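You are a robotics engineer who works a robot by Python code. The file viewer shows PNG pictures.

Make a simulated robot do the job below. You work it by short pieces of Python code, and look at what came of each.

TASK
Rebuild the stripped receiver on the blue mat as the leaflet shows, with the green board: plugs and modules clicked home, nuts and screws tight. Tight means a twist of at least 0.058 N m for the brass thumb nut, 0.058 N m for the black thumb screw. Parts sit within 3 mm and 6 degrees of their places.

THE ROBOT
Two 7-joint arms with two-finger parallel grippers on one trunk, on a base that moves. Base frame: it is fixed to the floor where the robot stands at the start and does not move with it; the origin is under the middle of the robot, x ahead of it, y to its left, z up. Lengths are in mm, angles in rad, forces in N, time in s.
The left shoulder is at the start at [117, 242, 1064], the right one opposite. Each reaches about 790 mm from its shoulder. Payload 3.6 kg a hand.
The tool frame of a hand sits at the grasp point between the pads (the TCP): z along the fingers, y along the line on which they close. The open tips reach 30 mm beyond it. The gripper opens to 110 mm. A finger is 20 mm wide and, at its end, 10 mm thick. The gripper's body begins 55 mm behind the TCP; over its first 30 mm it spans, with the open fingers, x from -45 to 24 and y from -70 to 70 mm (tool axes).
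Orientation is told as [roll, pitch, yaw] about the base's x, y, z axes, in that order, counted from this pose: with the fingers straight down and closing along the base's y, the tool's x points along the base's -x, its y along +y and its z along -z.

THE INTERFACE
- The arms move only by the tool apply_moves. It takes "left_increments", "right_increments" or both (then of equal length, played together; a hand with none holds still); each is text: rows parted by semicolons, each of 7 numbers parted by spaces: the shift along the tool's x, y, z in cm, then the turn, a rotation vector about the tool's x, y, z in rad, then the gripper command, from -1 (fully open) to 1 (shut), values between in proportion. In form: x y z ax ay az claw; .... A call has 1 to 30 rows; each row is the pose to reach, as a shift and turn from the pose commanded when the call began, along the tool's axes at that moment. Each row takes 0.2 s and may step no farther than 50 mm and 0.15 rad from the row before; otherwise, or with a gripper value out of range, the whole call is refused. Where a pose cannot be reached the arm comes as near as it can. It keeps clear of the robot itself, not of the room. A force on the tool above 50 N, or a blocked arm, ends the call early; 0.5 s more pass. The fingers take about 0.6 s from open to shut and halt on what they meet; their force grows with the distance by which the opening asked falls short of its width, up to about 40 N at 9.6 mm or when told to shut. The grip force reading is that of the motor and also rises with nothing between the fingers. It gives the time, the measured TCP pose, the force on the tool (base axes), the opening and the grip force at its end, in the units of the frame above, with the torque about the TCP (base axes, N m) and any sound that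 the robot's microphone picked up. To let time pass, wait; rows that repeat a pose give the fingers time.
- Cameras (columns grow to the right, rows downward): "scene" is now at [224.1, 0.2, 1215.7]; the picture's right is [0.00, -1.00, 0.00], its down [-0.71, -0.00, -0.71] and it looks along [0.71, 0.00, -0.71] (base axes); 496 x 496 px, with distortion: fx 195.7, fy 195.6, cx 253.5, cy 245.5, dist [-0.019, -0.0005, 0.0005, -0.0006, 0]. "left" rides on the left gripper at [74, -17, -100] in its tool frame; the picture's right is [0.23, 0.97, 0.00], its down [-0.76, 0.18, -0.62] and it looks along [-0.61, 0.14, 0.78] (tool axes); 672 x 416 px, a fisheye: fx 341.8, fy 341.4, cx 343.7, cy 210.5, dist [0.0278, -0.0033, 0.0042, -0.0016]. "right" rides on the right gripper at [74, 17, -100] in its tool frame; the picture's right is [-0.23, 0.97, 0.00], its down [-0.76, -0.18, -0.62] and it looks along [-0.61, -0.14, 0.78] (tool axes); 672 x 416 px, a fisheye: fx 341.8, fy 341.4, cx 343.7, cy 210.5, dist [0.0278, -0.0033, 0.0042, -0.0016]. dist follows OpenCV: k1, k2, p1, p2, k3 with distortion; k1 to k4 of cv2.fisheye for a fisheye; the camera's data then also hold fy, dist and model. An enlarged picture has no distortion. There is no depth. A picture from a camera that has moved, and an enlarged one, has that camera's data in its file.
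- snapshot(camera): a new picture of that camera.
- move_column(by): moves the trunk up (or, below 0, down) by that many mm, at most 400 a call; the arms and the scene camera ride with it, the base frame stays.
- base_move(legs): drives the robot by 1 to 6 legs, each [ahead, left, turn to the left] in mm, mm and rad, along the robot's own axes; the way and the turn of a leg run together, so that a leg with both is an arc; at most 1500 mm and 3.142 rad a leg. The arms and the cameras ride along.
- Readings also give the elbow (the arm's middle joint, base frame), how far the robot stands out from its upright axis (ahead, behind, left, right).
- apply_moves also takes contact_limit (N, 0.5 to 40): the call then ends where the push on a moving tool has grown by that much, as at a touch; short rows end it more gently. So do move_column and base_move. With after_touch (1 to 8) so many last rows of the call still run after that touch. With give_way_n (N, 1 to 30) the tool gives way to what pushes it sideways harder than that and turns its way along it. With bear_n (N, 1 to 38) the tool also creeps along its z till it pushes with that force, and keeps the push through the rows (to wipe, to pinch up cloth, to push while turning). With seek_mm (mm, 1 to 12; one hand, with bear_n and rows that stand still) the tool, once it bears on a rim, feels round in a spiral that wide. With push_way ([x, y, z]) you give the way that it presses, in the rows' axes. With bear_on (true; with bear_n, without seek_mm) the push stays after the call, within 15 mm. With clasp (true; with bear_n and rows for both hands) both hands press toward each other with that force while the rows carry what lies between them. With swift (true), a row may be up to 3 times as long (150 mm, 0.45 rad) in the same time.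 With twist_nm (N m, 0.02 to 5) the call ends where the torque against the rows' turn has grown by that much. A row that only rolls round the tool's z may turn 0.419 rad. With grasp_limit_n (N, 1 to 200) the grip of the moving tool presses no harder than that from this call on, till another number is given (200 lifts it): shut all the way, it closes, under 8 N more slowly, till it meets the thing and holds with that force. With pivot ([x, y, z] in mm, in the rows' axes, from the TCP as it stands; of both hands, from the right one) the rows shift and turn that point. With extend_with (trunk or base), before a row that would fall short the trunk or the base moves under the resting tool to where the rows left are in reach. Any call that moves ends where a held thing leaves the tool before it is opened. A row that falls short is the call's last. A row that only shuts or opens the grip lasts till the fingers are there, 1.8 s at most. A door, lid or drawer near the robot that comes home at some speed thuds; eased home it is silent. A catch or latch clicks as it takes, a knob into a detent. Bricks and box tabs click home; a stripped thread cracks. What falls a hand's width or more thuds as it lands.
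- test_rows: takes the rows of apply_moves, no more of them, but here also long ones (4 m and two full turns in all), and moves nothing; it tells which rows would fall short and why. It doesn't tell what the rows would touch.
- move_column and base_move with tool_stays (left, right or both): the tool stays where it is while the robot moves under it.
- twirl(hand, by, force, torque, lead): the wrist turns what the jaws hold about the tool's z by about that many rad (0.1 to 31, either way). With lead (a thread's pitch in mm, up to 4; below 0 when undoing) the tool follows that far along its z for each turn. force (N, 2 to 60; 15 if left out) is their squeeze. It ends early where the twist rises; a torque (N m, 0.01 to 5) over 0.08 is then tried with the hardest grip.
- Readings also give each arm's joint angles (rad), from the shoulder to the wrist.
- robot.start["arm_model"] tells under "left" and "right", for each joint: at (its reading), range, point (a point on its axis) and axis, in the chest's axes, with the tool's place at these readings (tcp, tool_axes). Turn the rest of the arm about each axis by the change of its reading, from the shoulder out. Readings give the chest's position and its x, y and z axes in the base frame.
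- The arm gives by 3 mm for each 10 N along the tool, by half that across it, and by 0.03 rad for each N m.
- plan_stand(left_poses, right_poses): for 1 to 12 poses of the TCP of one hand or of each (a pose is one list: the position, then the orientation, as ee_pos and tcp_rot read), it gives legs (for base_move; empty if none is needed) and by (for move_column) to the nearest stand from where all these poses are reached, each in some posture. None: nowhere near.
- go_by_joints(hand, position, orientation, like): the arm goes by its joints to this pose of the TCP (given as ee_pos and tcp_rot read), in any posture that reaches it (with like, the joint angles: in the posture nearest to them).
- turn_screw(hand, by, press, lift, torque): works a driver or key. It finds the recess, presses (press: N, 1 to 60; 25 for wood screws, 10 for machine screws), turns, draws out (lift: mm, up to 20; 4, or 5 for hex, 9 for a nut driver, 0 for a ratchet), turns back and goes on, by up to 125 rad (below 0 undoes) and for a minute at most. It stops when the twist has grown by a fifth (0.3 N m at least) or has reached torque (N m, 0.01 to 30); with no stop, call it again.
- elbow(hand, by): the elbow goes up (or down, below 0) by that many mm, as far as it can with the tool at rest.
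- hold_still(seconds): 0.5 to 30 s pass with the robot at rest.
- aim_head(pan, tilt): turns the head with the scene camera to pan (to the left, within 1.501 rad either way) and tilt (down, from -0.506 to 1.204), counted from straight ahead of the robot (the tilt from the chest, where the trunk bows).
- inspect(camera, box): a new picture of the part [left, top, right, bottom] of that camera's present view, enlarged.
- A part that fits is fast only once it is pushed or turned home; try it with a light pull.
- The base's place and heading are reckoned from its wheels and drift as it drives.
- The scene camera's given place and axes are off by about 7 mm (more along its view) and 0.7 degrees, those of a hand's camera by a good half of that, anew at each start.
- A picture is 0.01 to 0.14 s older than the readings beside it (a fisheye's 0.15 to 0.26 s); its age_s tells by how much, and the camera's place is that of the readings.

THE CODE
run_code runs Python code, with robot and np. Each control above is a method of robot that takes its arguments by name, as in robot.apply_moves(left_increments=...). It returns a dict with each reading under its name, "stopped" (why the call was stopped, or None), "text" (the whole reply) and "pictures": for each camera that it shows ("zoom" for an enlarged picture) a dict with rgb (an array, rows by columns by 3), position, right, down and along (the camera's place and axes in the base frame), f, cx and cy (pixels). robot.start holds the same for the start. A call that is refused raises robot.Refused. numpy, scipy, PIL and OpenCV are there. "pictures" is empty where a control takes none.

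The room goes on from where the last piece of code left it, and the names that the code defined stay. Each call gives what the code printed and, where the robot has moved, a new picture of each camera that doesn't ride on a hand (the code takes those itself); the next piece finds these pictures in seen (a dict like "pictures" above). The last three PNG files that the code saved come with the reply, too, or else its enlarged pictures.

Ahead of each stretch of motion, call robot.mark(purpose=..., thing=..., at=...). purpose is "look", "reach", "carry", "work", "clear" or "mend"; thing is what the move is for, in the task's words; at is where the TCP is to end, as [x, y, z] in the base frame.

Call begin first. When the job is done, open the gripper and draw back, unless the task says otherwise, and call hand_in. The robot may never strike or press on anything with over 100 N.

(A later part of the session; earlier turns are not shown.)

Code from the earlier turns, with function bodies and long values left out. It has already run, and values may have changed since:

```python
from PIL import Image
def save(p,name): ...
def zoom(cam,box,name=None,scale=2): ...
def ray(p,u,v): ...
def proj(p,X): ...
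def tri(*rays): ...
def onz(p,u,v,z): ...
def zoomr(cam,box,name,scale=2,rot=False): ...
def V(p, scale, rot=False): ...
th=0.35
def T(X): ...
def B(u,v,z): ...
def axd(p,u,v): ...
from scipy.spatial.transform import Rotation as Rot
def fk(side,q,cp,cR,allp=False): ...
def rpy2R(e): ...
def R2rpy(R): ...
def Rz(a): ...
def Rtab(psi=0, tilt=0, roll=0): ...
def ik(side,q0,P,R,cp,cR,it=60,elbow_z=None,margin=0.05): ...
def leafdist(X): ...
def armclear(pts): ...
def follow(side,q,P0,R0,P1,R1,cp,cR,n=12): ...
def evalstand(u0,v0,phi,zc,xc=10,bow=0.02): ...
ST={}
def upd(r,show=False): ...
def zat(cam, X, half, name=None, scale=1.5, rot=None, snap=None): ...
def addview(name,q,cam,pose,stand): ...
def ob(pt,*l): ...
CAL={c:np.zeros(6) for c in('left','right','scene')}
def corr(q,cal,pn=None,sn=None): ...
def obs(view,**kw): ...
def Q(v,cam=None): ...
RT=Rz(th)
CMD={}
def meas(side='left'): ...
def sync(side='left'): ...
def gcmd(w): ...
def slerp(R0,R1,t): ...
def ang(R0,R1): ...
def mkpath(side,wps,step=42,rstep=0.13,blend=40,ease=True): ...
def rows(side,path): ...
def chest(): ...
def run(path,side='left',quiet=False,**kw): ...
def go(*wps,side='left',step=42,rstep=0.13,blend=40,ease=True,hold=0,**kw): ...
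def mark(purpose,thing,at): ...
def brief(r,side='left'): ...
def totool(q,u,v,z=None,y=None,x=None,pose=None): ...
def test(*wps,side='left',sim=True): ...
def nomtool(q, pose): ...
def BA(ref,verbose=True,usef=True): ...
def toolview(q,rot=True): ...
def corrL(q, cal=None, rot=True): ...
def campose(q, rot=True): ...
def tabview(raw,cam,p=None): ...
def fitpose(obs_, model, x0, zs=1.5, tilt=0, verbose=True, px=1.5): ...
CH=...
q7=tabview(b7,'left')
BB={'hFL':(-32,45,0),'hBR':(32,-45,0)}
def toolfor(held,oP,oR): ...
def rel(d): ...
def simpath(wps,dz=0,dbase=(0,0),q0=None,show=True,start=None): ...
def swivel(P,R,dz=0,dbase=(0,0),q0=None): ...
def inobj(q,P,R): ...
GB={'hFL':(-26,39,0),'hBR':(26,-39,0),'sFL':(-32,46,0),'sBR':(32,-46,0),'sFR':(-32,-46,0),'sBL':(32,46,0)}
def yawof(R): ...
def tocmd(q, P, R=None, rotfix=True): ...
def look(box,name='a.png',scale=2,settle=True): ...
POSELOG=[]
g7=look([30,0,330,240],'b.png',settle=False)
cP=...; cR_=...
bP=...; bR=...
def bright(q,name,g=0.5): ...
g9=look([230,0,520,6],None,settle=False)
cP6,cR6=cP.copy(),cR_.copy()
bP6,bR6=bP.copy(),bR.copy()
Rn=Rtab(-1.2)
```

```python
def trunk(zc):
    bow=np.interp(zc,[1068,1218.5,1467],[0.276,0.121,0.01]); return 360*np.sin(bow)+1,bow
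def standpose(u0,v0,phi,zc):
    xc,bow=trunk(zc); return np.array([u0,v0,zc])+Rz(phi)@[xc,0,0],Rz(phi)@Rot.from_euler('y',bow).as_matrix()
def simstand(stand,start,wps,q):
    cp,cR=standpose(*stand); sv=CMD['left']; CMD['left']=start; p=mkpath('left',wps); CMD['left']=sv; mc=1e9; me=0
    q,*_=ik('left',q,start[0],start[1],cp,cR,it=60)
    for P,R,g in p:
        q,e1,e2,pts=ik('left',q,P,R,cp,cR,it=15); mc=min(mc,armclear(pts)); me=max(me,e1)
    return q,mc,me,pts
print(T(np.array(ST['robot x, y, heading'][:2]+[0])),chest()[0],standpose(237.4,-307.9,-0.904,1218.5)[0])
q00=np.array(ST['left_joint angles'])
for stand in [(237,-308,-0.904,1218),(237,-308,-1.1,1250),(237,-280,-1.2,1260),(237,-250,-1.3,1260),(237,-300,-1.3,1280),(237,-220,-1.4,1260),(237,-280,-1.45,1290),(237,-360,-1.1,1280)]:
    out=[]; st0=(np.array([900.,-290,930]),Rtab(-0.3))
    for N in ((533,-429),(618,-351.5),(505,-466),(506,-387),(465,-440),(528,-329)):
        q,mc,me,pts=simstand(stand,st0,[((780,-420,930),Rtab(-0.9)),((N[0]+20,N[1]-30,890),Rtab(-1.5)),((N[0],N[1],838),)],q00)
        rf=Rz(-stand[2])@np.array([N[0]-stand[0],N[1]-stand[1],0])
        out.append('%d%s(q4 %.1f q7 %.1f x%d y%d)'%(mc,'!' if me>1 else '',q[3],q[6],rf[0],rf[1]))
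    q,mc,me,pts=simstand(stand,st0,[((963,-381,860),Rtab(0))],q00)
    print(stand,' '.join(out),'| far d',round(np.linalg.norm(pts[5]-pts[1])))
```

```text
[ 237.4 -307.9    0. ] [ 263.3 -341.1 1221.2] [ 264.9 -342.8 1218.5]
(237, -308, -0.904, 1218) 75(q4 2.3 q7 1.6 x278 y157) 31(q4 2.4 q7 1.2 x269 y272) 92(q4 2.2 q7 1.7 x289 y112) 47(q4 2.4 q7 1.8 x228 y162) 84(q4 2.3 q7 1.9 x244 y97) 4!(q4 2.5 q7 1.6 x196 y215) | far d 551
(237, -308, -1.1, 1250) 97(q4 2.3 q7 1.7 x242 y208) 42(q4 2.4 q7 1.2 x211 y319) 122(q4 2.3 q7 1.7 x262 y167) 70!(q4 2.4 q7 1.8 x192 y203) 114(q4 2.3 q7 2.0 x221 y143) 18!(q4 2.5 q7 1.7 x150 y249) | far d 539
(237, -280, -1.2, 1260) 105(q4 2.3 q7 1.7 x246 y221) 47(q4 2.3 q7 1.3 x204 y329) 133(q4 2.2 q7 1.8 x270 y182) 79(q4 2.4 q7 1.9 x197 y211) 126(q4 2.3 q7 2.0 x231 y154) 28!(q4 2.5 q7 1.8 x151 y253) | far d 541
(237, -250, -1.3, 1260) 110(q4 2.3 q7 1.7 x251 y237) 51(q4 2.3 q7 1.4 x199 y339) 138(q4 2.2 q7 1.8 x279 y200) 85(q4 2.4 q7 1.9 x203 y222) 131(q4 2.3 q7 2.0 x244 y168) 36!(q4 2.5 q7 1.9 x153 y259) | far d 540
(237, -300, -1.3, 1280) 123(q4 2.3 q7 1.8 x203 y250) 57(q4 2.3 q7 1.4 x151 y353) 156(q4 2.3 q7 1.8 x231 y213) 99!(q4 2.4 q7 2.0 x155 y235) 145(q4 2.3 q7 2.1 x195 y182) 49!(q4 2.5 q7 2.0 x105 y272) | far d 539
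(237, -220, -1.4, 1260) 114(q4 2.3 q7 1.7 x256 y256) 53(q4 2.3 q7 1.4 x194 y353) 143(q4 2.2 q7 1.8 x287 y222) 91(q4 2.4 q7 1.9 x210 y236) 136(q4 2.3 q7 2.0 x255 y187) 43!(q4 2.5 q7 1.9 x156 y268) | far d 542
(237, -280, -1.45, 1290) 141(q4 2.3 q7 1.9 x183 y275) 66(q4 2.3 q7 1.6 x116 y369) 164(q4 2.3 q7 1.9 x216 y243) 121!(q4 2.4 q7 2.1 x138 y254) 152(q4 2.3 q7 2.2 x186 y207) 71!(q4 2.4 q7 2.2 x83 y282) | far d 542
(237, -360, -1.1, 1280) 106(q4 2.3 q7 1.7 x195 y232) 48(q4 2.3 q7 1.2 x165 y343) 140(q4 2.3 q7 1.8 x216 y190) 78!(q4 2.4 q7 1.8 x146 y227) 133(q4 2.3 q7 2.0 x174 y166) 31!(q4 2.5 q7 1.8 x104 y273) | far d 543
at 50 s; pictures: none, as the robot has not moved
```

```python
for stand in [(237,-230,-1.4,1310),(237,-250,-1.45,1320),(237,-230,-1.55,1320),(237,-200,-1.55,1300),(237,-260,-1.4,1340),(237,-230,-1.65,1320)]:
    out=[]; st0=(np.array([900.,-290,930]),Rtab(-0.3))
    for N in ((533,-429),(618,-351.5),(505,-466),(506,-387),(465,-440),(577,-392),(498,-546)):
        q,mc,me,pts=simstand(stand,st0,[((780,-420,930),Rtab(-0.9)),((N[0]+20,N[1]-30,890),Rtab(-1.5)),((N[0],N[1],838),)],q00)
        rf=Rz(-stand[2])@np.array([N[0]-stand[0],N[1]-stand[1],0])
        out.append('%d%s(%.1f %.1f x%d y%d)'%(mc,'!' if me>1 else '',q[3],q[6],rf[0],rf[1]))
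    print(stand,' '.join(out))
    for N in ((963,-381,853),(905,-177,853),(870,-355,845),(730,-180,835)):
        q2,mc,me,pts=simstand(stand,(np.array([498,-546,890.]),Rtab(-1.5)),[((780,-420,930),Rtab(-0.9)),((N[0],N[1],930),Rtab(0)),(N,)],q)
        print('     ',N,'d',round(np.linalg.norm(pts[5]-pts[1])),round(mc),round(me),[round(float(x),2) for x in q2],pts[3].round())
```

```text
(237, -230, -1.4, 1310) 125(2.1 1.7 x246 y257) 60(2.2 1.5 x184 y354) 156(2.0 1.7 x278 y223) 101(2.2 1.9 x200 y238) 150(2.1 1.9 x245 y188) 91(2.2 1.6 x217 y307) 184(1.8 1.6 x355 y203)
      (963, -381, 853) d 567 176 0 [1.15, 1.31, -2.14, 0.89, 2.53, -0.84, 0.89] [ 789. -269. 1245.]
      (905, -177, 853) d 502 176 0 [1.28, 1.76, -2.49, 1.37, 2.43, -0.45, 0.58] [ 781. -139. 1302.]
      (870, -355, 845) d 488 176 0 [1.31, 1.51, -2.26, 1.45, 1.9, -0.64, 1.42] [ 795. -216. 1278.]
      (730, -180, 835) d 380 100 0 [1.07, 1.73, -2.5, 1.97, 0.3, -0.37, 2.73] [ 783. -144. 1307.]
(237, -250, -1.45, 1320) 137(2.2 1.8 x213 y272) 67(2.2 1.6 x146 y365) 169(2.1 1.8 x246 y240) 114(2.2 2.0 x168 y250) 157(2.1 2.0 x216 y203) 101(2.2 1.7 x181 y320) 189(1.9 1.6 x325 y223)
      (963, -381, 853) d 565 182 0 [1.14, 1.36, -2.3, 0.9, 2.74, -0.75, 0.72] [ 789. -299. 1259.]
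      (905, -177, 853) d 513 162 0 [2.05, 2.31, -2.49, 1.3, 1.72, -1.08, 0.91] [ 703.  -68. 1219.]
      (870, -355, 845) d 488 182 0 [1.33, 1.56, -2.4, 1.45, 1.95, -0.52, 1.31] [ 794. -245. 1292.]
      (730, -180, 835) d 388 100 16 [1.03, 1.75, -2.54, 1.94, 0.16, -0.29, 2.86] [ 785. -185. 1322.]
(237, -230, -1.55, 1320) 146(2.2 1.9 x205 y291) 70(2.2 1.7 x129 y378) 172(2.1 1.9 x241 y263) 125(2.2 2.1 x162 y265) 159(2.2 2.1 x214 y223) 107(2.2 1.8 x169 y336) 191(1.9 1.7 x321 y254)
      (963, -381, 853) d 567 184 0 [0.82, 1.43, -2.01, 0.89, 2.8, -0.75, 0.68] [ 785. -305. 1258.]
      (905, -177, 853) d 516 173 0 [1.97, 2.36, -2.48, 1.28, 1.79, -1.01, 0.87] [ 709.  -78. 1231.]
      (870, -355, 845) d 490 184 0 [1.29, 1.62, -2.42, 1.44, 2.06, -0.45, 1.22] [ 792. -261. 1297.]
      (730, -180, 835) d 394 100 44 [1.76, 2.54, -2.54, 1.91, 1.3, -0.91, 1.42] [ 664.  -25. 1266.]
(237, -200, -1.55, 1300) 134(2.2 1.8 x235 y291) 64(2.2 1.6 x159 y377) 164(2.1 1.8 x271 y262) 113(2.3 2.0 x192 y265) 153(2.2 2.0 x244 y222) 98(2.2 1.7 x199 y335) 184(1.9 1.6 x351 y253)
      (963, -381, 853) d 563 177 0 [1.26, 1.43, -2.41, 0.92, 2.78, -0.78, 0.76] [ 787. -290. 1254.]
      (905, -177, 853) d 501 169 0 [1.94, 2.34, -2.41, 1.37, 1.76, -1.07, 0.99] [ 714.  -52. 1221.]
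      (870, -355, 845) d 484 177 0 [1.43, 1.67, -2.4, 1.48, 1.94, -0.62, 1.38] [ 792. -223. 1280.]
      (730, -180, 835) d 375 95 22 [1.78, 2.54, -2.54, 1.99, 1.25, -0.97, 1.54] [ 665.    1. 1244.]
(237, -260, -1.4, 1340) 135(2.1 1.8 x216 y262) 66(2.1 1.6 x154 y359) 168(2.0 1.8 x248 y229) 111(2.2 2.0 x170 y243) 158(2.1 2.0 x216 y194) 100(2.1 1.7 x187 y312) 192(1.8 1.6 x326 y208)
      (963, -381, 853) d 576 185 0 [1.0, 1.25, -2.17, 0.79, 2.75, -0.78, 0.71] [ 782. -300. 1254.]
      (905, -177, 853) d 498 185 21 [1.19, 1.71, -2.53, 1.39, 2.45, -0.31, 0.54] [ 784. -177. 1328.]
      (870, -355, 845) d 501 185 0 [1.2, 1.45, -2.33, 1.37, 2.02, -0.47, 1.25] [ 793. -256. 1296.]
      (730, -180, 835) d 404 100 26 [1.08, 1.7, -2.54, 1.87, 0.54, -0.24, 2.44] [ 784. -177. 1331.]
(237, -230, -1.65, 1320) 158(2.2 2.0 x174 y310) 74(2.2 1.9 x90 y389) 175(2.1 2.0 x214 y285) 138(2.3 2.3 x135 y280) 162(2.2 2.2 x191 y243) 117(2.2 2.0 x134 y351) 194(2.0 1.7 x294 y285)
      (963, -381, 853) d 534 186 27 [1.35, 1.65, -2.53, 1.16, 2.53, -0.59, 0.84] [ 787. -305. 1299.]
      (905, -177, 853) d 525 171 0 [1.92, 2.45, -2.45, 1.22, 1.86, -0.98, 0.76] [ 703.  -99. 1235.]
      (870, -355, 845) d 491 186 0 [1.22, 1.69, -2.49, 1.44, 2.33, -0.34, 0.94] [ 787. -294. 1306.]
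      (730, -180, 835) d 400 111 62 [1.65, 2.54, -2.54, 1.89, 1.35, -0.78, 1.38] [ 683.  -64. 1294.]
at 50 s; pictures: none, as the robot has not moved
```

```python
stand=(237,-280,-1.2,1265)
q,mc,me,pts=simstand(stand,(np.array([900.,-400,975]),Rtab(-0.3)),[((780,-420,930),Rtab(-0.9)),((553,-459,890),Rtab(-1.5)),((533,-429,838),)],q00)
for N in ((963,-381,853),(905,-177,853),(957,-255,853),(870,-355,845),(730,-180,835)):
    for psi in (0.7,-0.7):
        q2,mc,me,pts=simstand(stand,(np.array([533,-429,890.]),Rtab(-1.5)),[((780,-420,930),Rtab(-0.9)),((N[0],N[1],930),Rtab(psi)),(N,)],q)
        print('     ',N,psi,'d',round(np.linalg.norm(pts[5]-pts[1])),round(mc),round(me),[round(float(x),2) for x in q2],pts[3].round())
mark('reach','brass thumb nut',(533,-429,838))
r=go((rel([0,0,55]),),((900,-235,925),Rtab(-0.15),34))
```

```text
(963, -381, 853) 0.7 d 546 119 0 [1.4, 1.31, -2.08, 1.07, 2.21, -1.01, 1.82] [ 793. -229. 1221.]
      (963, -381, 853) -0.7 d 546 119 0 [1.39, 1.31, -2.08, 1.07, 2.21, -1.02, 0.42] [ 793. -229. 1221.]
      (905, -177, 853) 0.7 d 481 119 0 [1.69, 1.92, -2.36, 1.49, 1.89, -0.94, 1.7] [ 732.  -56. 1241.]
      (905, -177, 853) -0.7 d 481 119 0 [1.77, 1.94, -2.38, 1.49, 1.86, -0.99, 0.31] [ 727.  -51. 1233.]
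      (957, -255, 853) 0.7 d 523 119 0 [1.53, 1.59, -2.29, 1.24, 2.18, -0.9, 1.62] [ 778. -144. 1242.]
      (957, -255, 853) -0.7 d 523 119 0 [1.58, 1.59, -2.34, 1.23, 2.18, -0.9, 0.22] [ 778. -144. 1242.]
      (870, -355, 845) 0.7 d 463 119 0 [1.48, 1.51, -2.17, 1.59, 1.78, -0.92, 2.23] [ 785. -168. 1239.]
      (870, -355, 845) -0.7 d 463 119 0 [1.49, 1.51, -2.18, 1.59, 1.78, -0.91, 0.83] [ 786. -168. 1239.]
      (730, -180, 835) 0.7 d 350 83 0 [1.47, 2.04, -2.46, 2.1, 1.11, -0.75, 2.44] [ 703.  -22. 1266.]
      (730, -180, 835) -0.7 d 350 84 0 [1.46, 2.04, -2.46, 2.1, 1.11, -0.74, 1.05] [ 704.  -23. 1267.]
t 51.0 stop: None | P [900.5, -234.8, 923.2] rpy [-0.016, -0.002, -0.144] F [-0.5, 1.0, 0.1] M [-0.05, 0.01, -0.01] w 34.0 gf 0.0
   q [1.61, 1.61, -1.83, 1.67, 1.97, -1.45, 1.23] elbow [ 721.  -26. 1210.] cmd [ 900. -235.  925.]
at 51 s; pictures: scene
```

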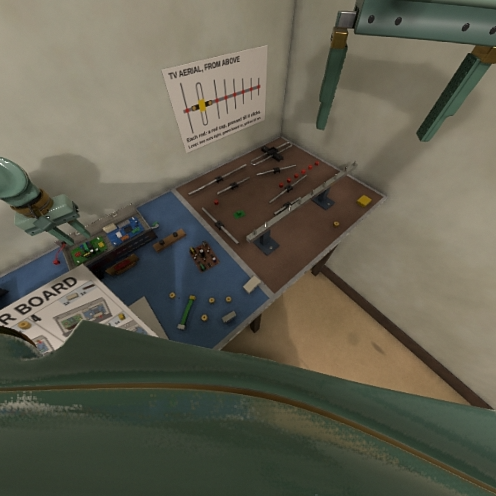

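```python
r=upd(robot.base_move(legs=[[-24,14,-0.296]])); print(r['stopped'],r['time_s'],T(np.array(r['robot x, y, heading'][:2]+[0])),r['robot x, y, heading'][2]-th)
r=upd(robot.move_column(by=48)); print(r['stopped'],r['time_s'],chest()[0])
r=upd(robot.aim_head(pan=0.75,tilt=0.85))
P,R=meas(); print(P,R2rpy(R)); sync('right')
CMD['left']=(P,Rtab(-0.15+(r['robot x, y, heading'][2]+0.554)))
brief(r)
```

```text
None 52.4 [ 238.3 -277.7    0. ] -1.204
None 53.6 [ 248.3 -308.9 1268.7]
[ 894.2 -405.1  971.4] [-0.  -0.  -0.4]
t 55.0 stop: None | P [894.2, -405.1, 971.4] rpy [-0.017, -0.003, -0.437] F [-0.3, 0.2, 0.0] M [-0.01, 0.01, 0.0] w 34.0 gf 0.0
   q [1.39, 1.57, -1.65, 1.62, 1.98, -1.45, 1.23] elbow [ 782. -152. 1260.] cmd [ 894.2 -405.1  971.4]
at 55 s; pictures: scene
```

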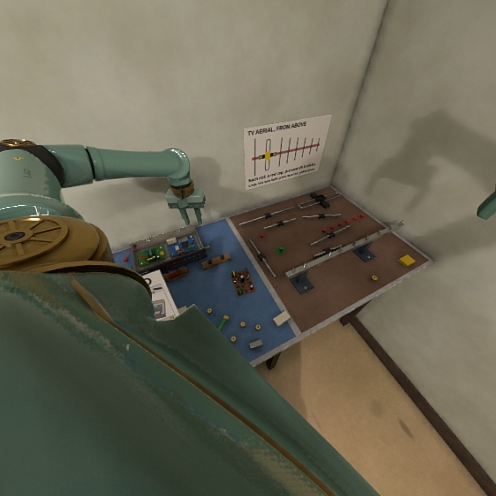

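```python
def slook(Xt,half,name='a.png',scale=2):
    q=zat('scene',RT@np.array(Xt,float),half,name,scale); t=tabview(q,'scene'); t['raw']=q; return t
s6=slook((550,-430,810),48,'a.png')
s7=slook((900,-300,820),48,'b.png')
h1=look([300,0,620,200],'c.png',settle=False)
```

```text
at 55 s; pictures: a.png, b.png, c.png
```

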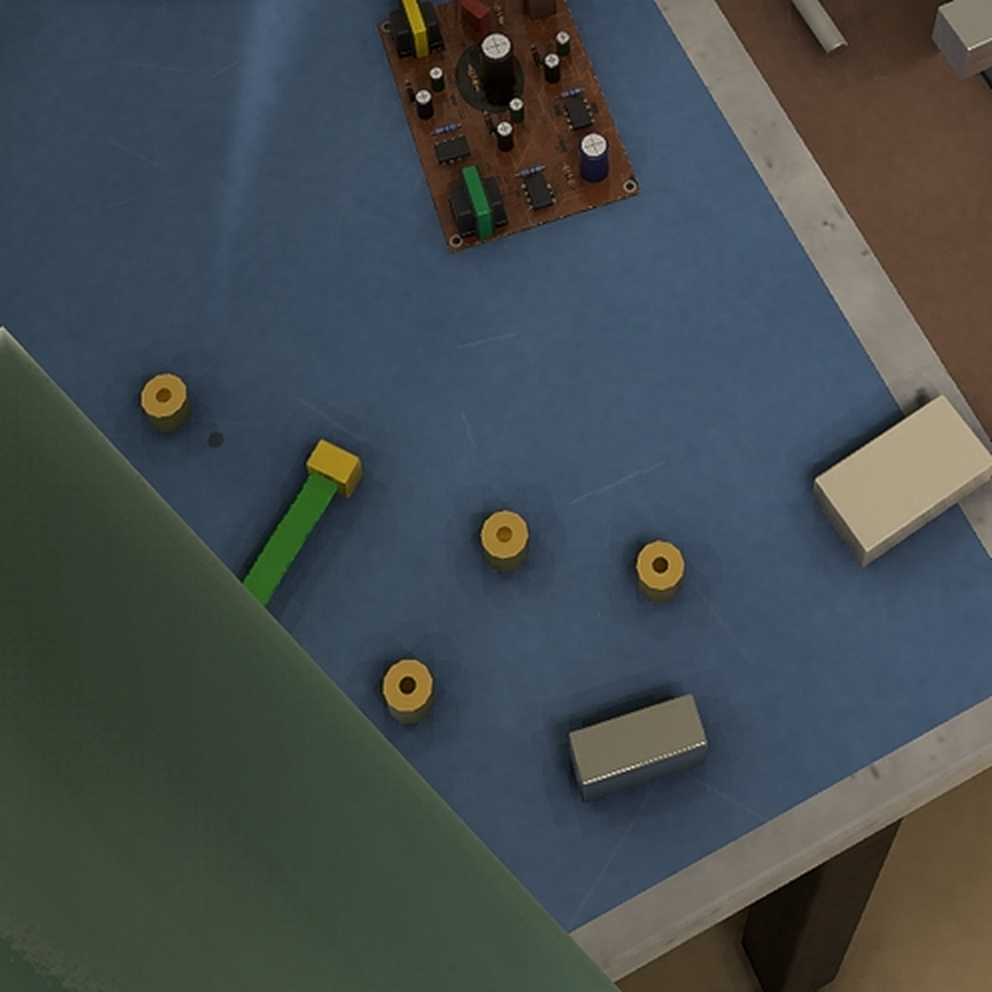

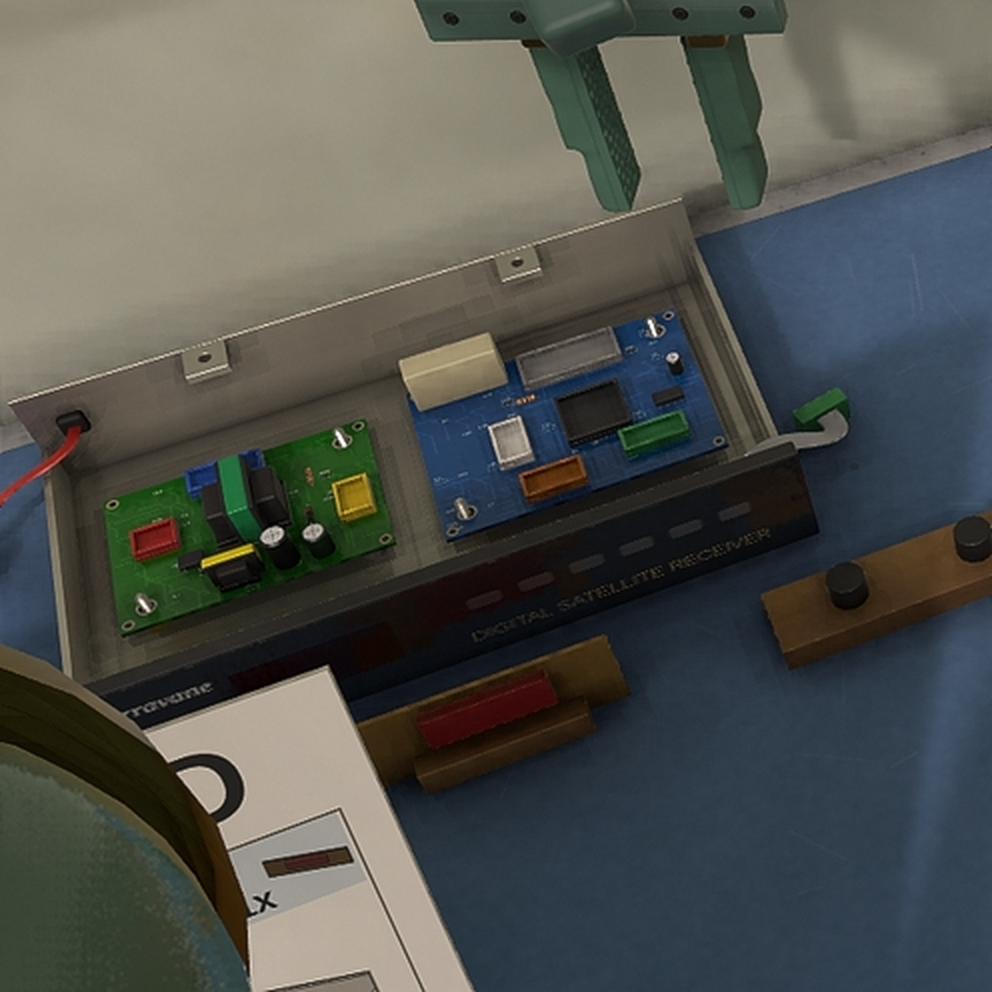

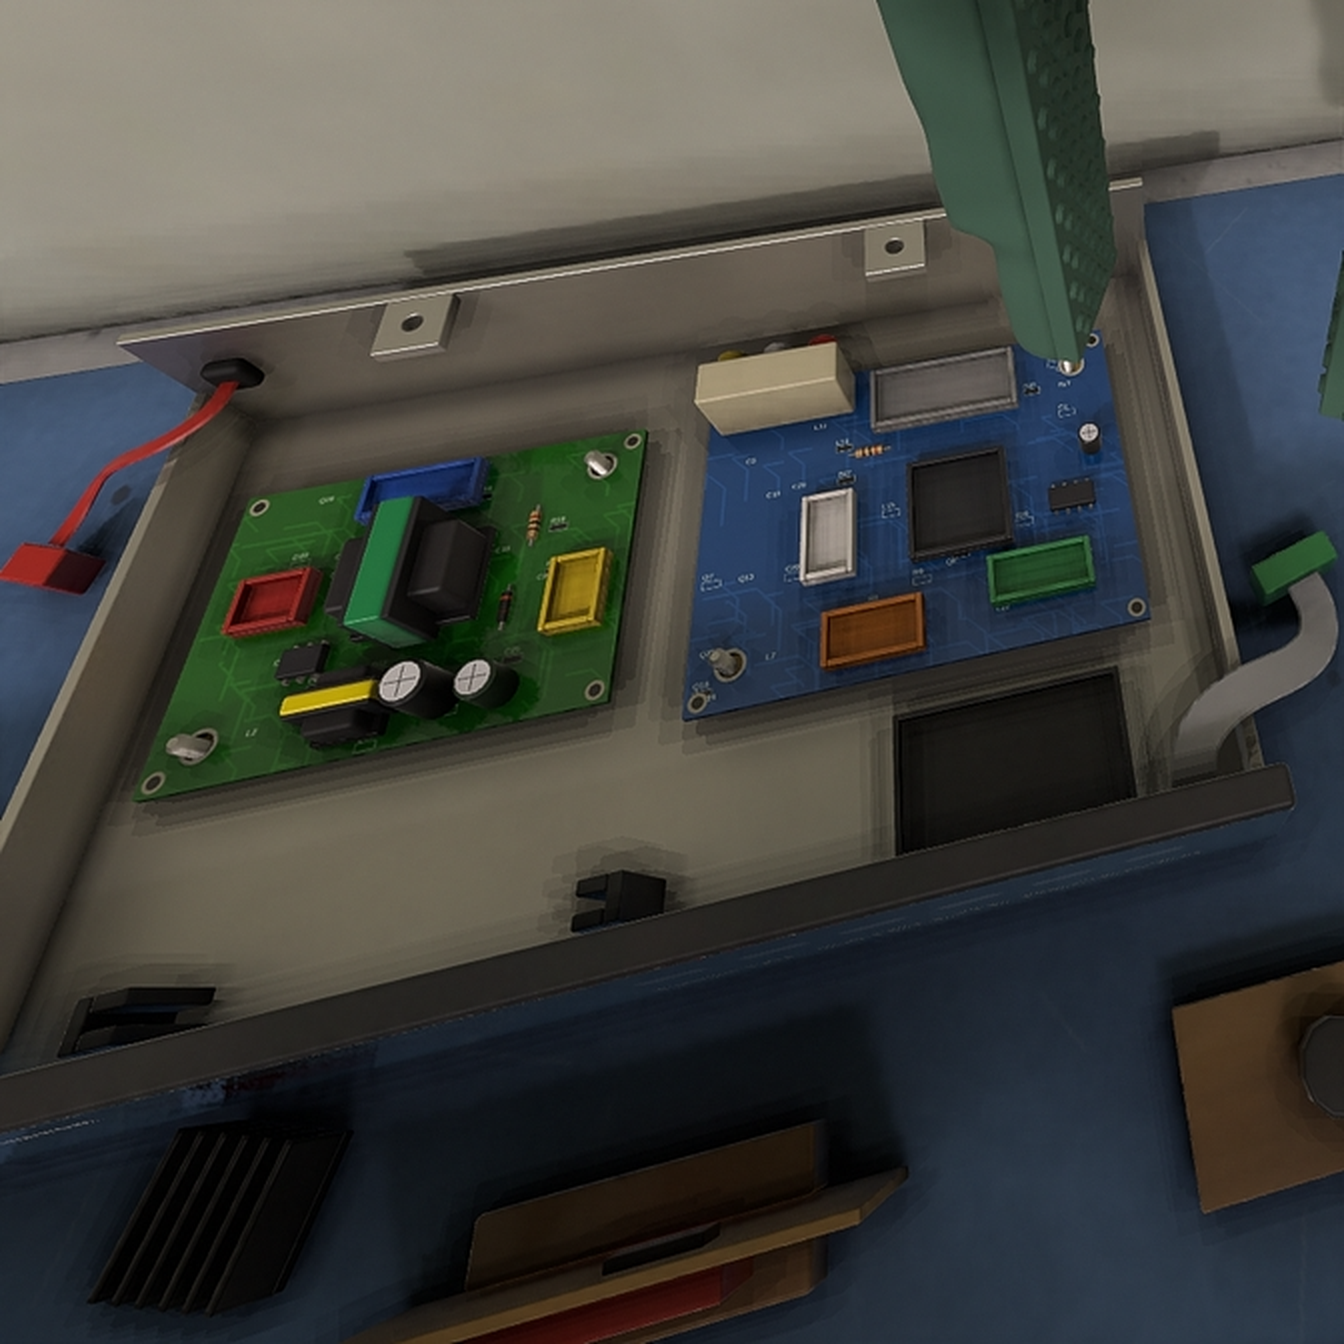

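```python
cP,cR_=fitpose([(h1,{'tabL':(412,322),'tabR':(894,246),'sFL':(172,745),'sBL':(589,455),'sFR':(714,656)})],CH,(931,-280,800.5,0))
gP,gR=fitpose([(h1,{'sFL':(153,783),'sBR':(632,441),'sFR':(594,690),'sBL':(259,508)})],GB,(931,-216,815.6,0))
bP,bR=fitpose([(h1,{'sFL':(697,703),'sBR':(1092,340),'sFR':(1136,607)})],BB,(931,-336,815.6,0))
print(h1['pose'][0],h1['meas'][0],cR_.T@(gP-cP),cR_.T@(bP-cP))
print('scene tabs',onz(s7,205,358,852.7),onz(s7,517,263,852.7),cP+cR_@CH['tabL'],'spot',onz(s6,216,440,800.8))
NUT={k:onz(s6,*uv,815) for k,uv in {1:(164,395),2:(504,534),3:(660,565),4:(407,685)}.items()}; print(NUT)
print('dia',np.linalg.norm(onz(s6,481,534,815)-onz(s6,528,534,815)))
N=NUT[2]; Rn=Rtab(-1.4)
w=[((780,-440,935),Rtab(-0.9)),((N[0]+5,N[1]-5,885),Rn)]
test(*w); test(*w,((N[0],N[1],838),))
```

```text
fit [ 930.  -280.1  800.6] yaw 0.0020 tilt [0.0, 0.0] res [-1.9 -0.3 -0.6 -0.8  0.6 -1.4  1.1  1.1  0.6  1.4]
fit [ 931.  -215.   815.3] yaw 0.0011 tilt [-0.0, 0.0] res [ 0.   0.3 -0.2 -0.   0.1  0.1 -0.  -0.4]
fit [ 930.3 -336.9  815.6] yaw 0.0016 tilt [-0.0, 0.0] res [ 0.1 -0.4 -0.7 -0.2  0.5  0.6]
[ 892.5 -404.5  971.4] [ 894.2 -405.1  971.4] [ 1.2 65.1 14.7] [  0.3 -56.8  15.1]
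scene tabs [ 988.2 -218.7  852.7] [ 988.1 -338.5  852.7] [ 986.9 -220.   852.8] spot [ 602.1 -360.6  800.8]
{1: array([ 616.4, -350.7,  815. ]), 2: array([ 530.8, -428.2,  815. ]), 3: array([ 502.3, -465.7,  815. ]), 4: array([ 504.5, -386.4,  815. ])}
dia 13.957688549844821
test: every row is in reach
 sim: err 0.0 q [1.15, 1.02, -1.87, 2.38, 1.3, -1.55, 1.76] elbow [ 773. -297. 1171.] d 279 leaflet clearance 107
test: every row is in reach
 sim: err 0.0 q [1.05, 0.97, -1.89, 2.26, 1.15, -1.45, 1.73] elbow [ 763. -301. 1146.] d 309 leaflet clearance 89
at 55 s; pictures: scene
```

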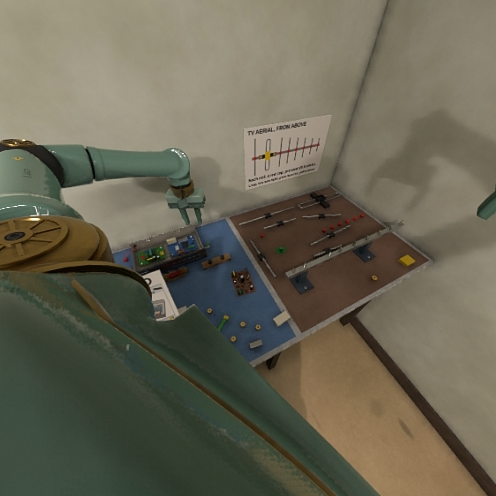

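```python
mark('reach','brass thumb nut',(N[0],N[1],838))
r=go(((780,-440,935),Rtab(-0.9)),((N[0]+25,N[1]-5,890),Rn,28),((N[0],N[1],872),),blend=30)
n1=look([230,40,450,260],'a.png')
print(n1['pose'][0],R2rpy(n1['pose'][1])*1000,POSELOG[-1])
```

```text
!! off the command [-1.6 -4.   2.3] 0.018514771580828464
t 58.0 stop: None | P [529.2, -432.3, 874.3] rpy [-0.01, -0.01, -1.388] F [-0.4, 0.5, 0.3] M [0.02, 0.02, -0.03] w 27.9 gf 0.1
   q [1.11, 1.01, -1.86, 2.37, 1.25, -1.54, 1.78] elbow [ 768. -299. 1161.] cmd [ 530.8 -428.2  872. ]
[ 529.4 -431.2  875.4] [  -10.2   -11.6 -1389.3] (array([-1.4, -2.9,  3.4]), array([-1.6, -4.1,  2.3]), array([-0.,  0.,  0.]), array([-0.,  0.,  0.]))
at 59 s; pictures: scene, a.png
```

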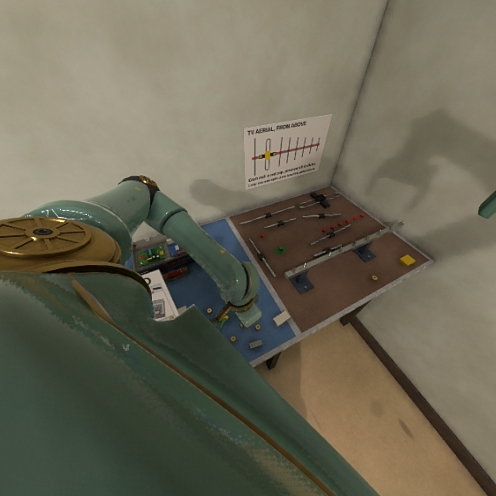

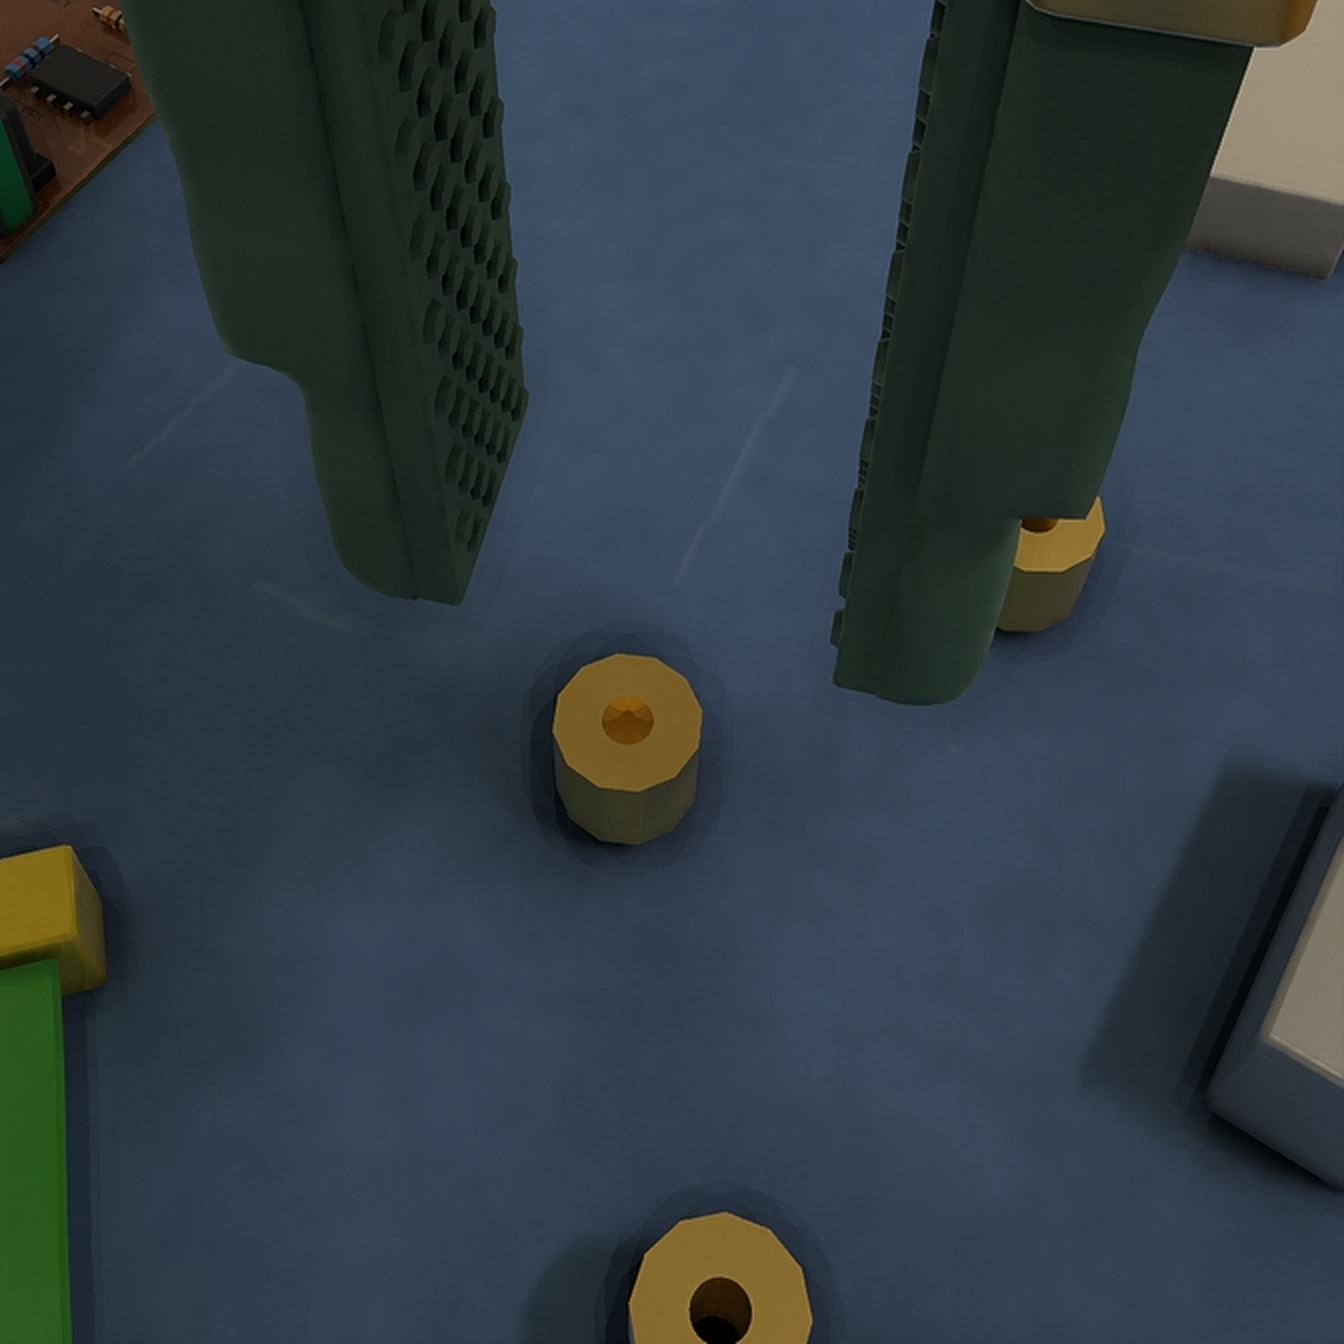

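```python
def avgpose(q):
    return (q['pose'][0]+q['meas'][0])/2, slerp(q['pose'][1],q['meas'][1],0.5)
def resync(q):
    CMD['left']=avgpose(q); q['cmd']=CMD['left']
resync(n1)
dz=n1['pose'][0][2]-n1['cmd'][0][2]; print('dz',dz)
top=[(623,654),(658,657),(688,679),(703,712),(698,747),(672,777),(636,791),(598,787),(567,765),(553,731),(559,696),(587,667)]
for h in (13,14,15,16):
    Pp=np.array([onz(n1,*p,800.8+dz+h) for p in top]); c=Pp.mean(0); rad=np.linalg.norm(Pp-c,axis=1).mean()
    print(h,c,round(rad,2),'bottom vertex',proj(n1,Pp[6]-[0,0,h]),proj(n1,Pp[7]-[0,0,h]))
```

```text
dz 0.5490863639035979
13 [ 531.9 -429.4  814.3] 7.04 bottom vertex [635.  847.9] [599.1 844.1]
14 [ 531.7 -428.9  815.3] 6.99 bottom vertex [634.9 852.4] [599.2 848.5]
15 [ 531.5 -428.5  816.3] 6.95 bottom vertex [634.9 856.9] [599.3 853. ]
16 [ 531.3 -428.   817.3] 6.91 bottom vertex [634.8 861.4] [599.4 857.6]
at 59 s; pictures: none, as the robot has not moved
```

```python
def onplane(q,u,v,i,val):
    o,d=ray(q,u,v); return o+d*(val-o[i])/d[i]
A=inobj(g7,cP6,cR6); Bv=inobj(h1,cP,cR_)
q7b=inobj(g7,bP6,bR6); q1b=inobj(h1,bP,bR)
bP7,bR7=fitpose([(q7,{'hFL':(355,892),'hBR':(1154,553),'sFL':(262,951),'sBR':(1196,523)})],BB,(925,-510,802,0.22),verbose=False); q7c=inobj(q7,bP7,bR7)
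print('side wall top back',*tri(ray(A,1071,287),ray(Bv,1146,257)))
print('back wall top R',*tri(ray(A,1238,198),ray(Bv,1141,179)))
SOCK={}
for n,l in {'orange':[((581,866),(538,698),(821,611)),((816,924),(705,735),(922,593)),((807,1085),(716,829),(925,645)),((550,1021),(541,790),(820,665))],
 'green':[((982,911),(813,723),(987,552)),((1254,975),(1004,766),(1090,536)),((1286,1127),(1028,855),(1097,581)),((989,1055),(826,811),(989,602))],
 'white':[((590,592),(485,498),(802,494)),((692,613),(570,511),(856,488)),((664,796),(581,649),(853,573)),((549,771),(490,633),(800,583))],
 'black':[((807,611),(653,507),(906,456)),((1023,658),(820,542),(1003,446)),((1044,886),(855,707),(1014,541)),((789,828),(671,670),(909,557))],
 'can':[(None,(583,343),(871,369)),((1039,467),(818,380),(1013,346)),((1050,579),(835,476),(1018,396)),((744,521),(585,431),(872,422))]}.items():
    pts_=[]
    for a,b,c in l:
        rs=[ray(q7b,*b),ray(q1b,*c)]+([ray(q7c,*a)] if a else [])
        X_,res=tri(*rs); pts_.append(X_); 
    pts_=np.array(pts_); SOCK[n]=pts_; print(n,pts_.round(1).tolist(),'centre',pts_.mean(0))
```

```text
side wall top back [  61.9 -129.    24.9] [2.7 2.7]
back wall top R [  67.2 -129.8   51.8] [0.1 0.1]
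orange [[-25.8, 22.9, 4.8], [-25.8, -1.0, 4.6], [-38.2, -1.1, 3.9], [-38.5, 22.9, 4.2]] centre [-32.   10.9   4.4]
green [[-20.0, -17.4, 4.4], [-20.1, -43.3, 4.2], [-31.6, -43.4, 3.8], [-32.0, -17.0, 4.3]] centre [-25.9 -30.2   4.2]
white [[5.4, 28.7, 3.5], [5.3, 15.3, 3.7], [-17.2, 15.6, 4.1], [-17.0, 28.6, 2.9]] centre [-5.9 22.   3.5]
black [[9.6, 1.7, 4.3], [8.6, -23.9, 4.6], [-16.7, -24.1, 3.8], [-16.7, 2.0, 3.8]] centre [ -3.8 -11.1   4.1]
can [[38.6, 10.5, 4.9], [39.0, -29.3, 4.8], [21.9, -29.2, 3.9], [22.0, 10.7, 2.8]] centre [30.4 -9.3  4.1]
at 59 s; pictures: none, as the robot has not moved
```

```python
Nt=np.array([onz(n1,*p,813.5) for p in top]).mean(0)
G,_=tocmd(n1,Nt+[0,0,30-6.5]); print(G)
r=go((G+[0,0,12],Rtab(-1.4),24),(G,),step=18,blend=5)
n2=look([260,90,420,250],'a.png')
print(totool(n2['raw'] and corr(n2['raw'],CAL['left']),672,672,z=23.5,pose=n2['pose']), POSELOG[-1][0],POSELOG[-1][1],POSELOG[-1][2]*1000)
```

```text
[ 531.9 -430.4  836.5]
t 59.8 stop: None | P [532.5, -431.0, 835.9] rpy [0.002, -0.004, -1.403] F [0.3, -0.2, -0.6] M [0.04, -0.03, 0.01] w 24.5 gf 0.1
   q [1.04, 0.97, -1.88, 2.26, 1.15, -1.46, 1.73] elbow [ 764. -300. 1144.] cmd [ 531.9 -430.4  836.5]
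[ 3.  -0.4 23.5] [0.1 0.7 0.3] [ 0.3  0.6 -0.2] [-6.3 -4.3 -3.6]
at 60 s; pictures: scene, a.png
```

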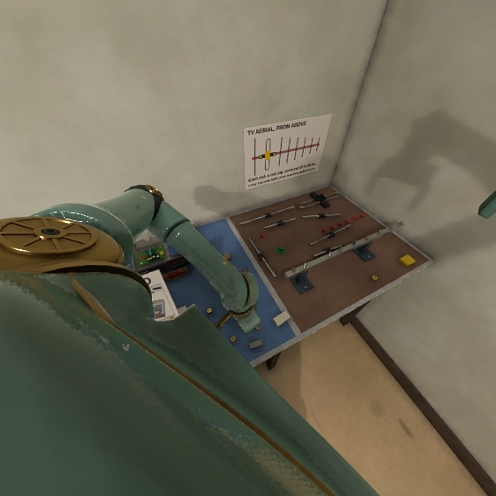

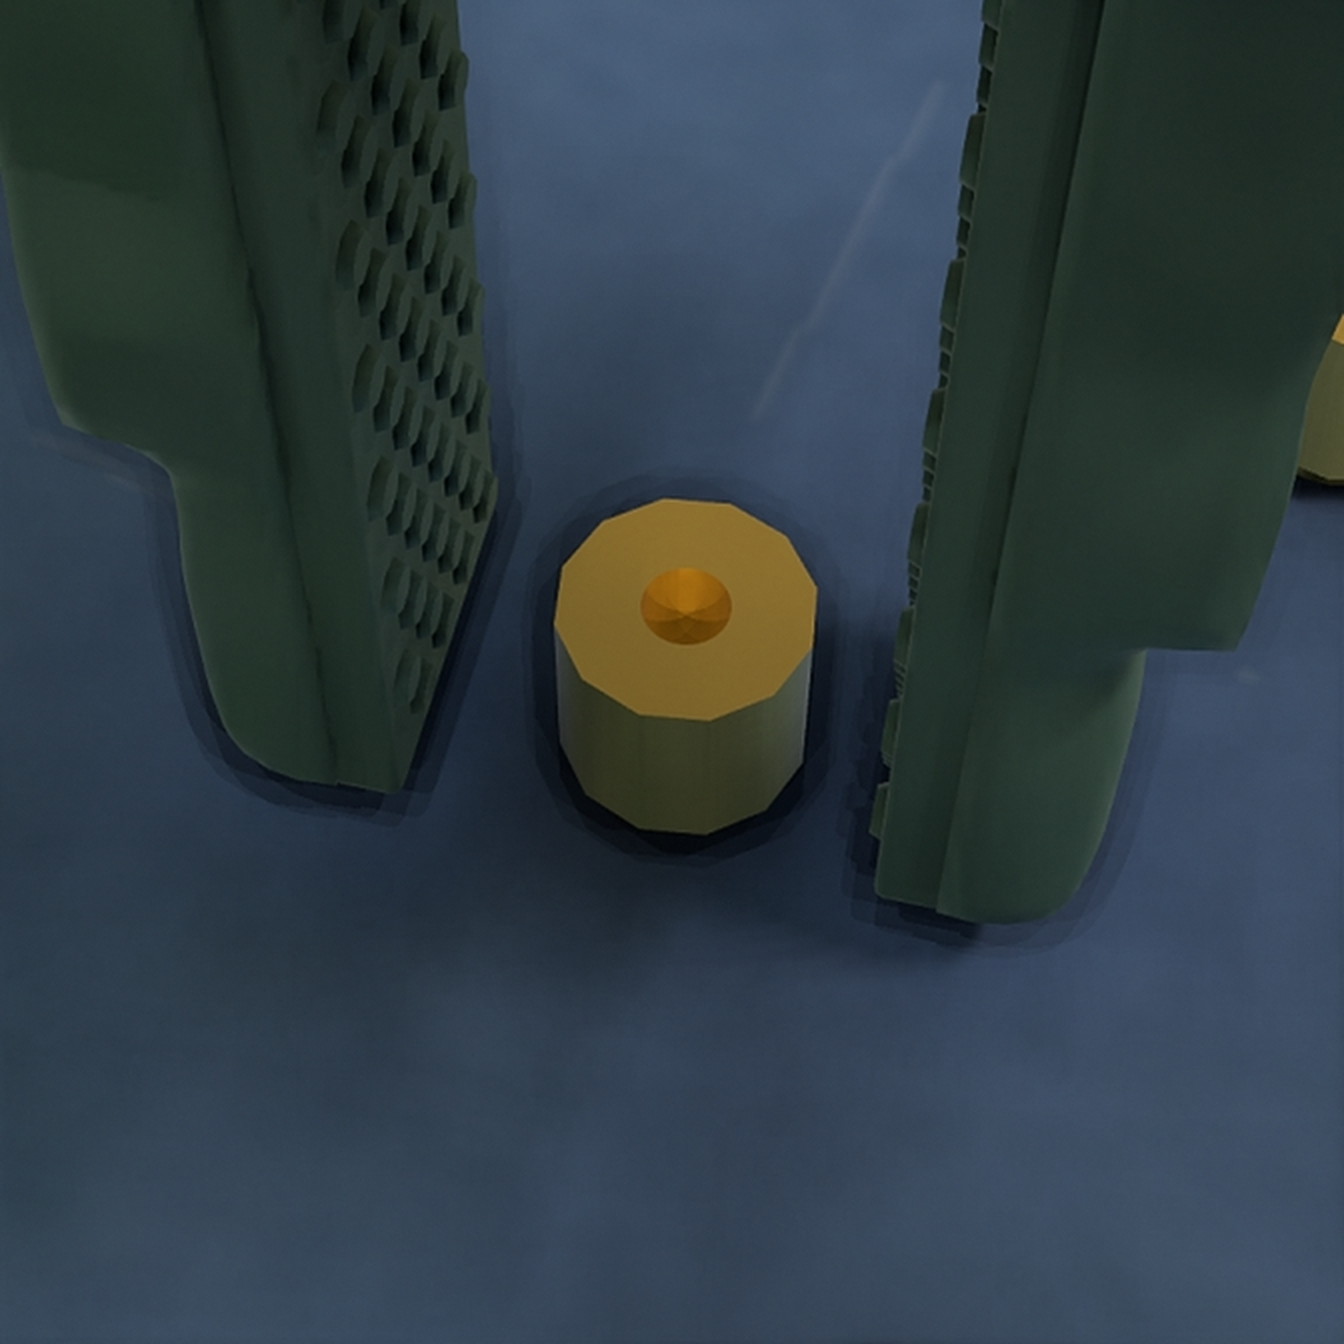

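```python
n3=look([310,150,366,206],'a.png',1.5,settle=False)
n4=look([180,0,480,120],'b.png',2,settle=False)
```

```text
at 60 s; pictures: a.png, b.png
```

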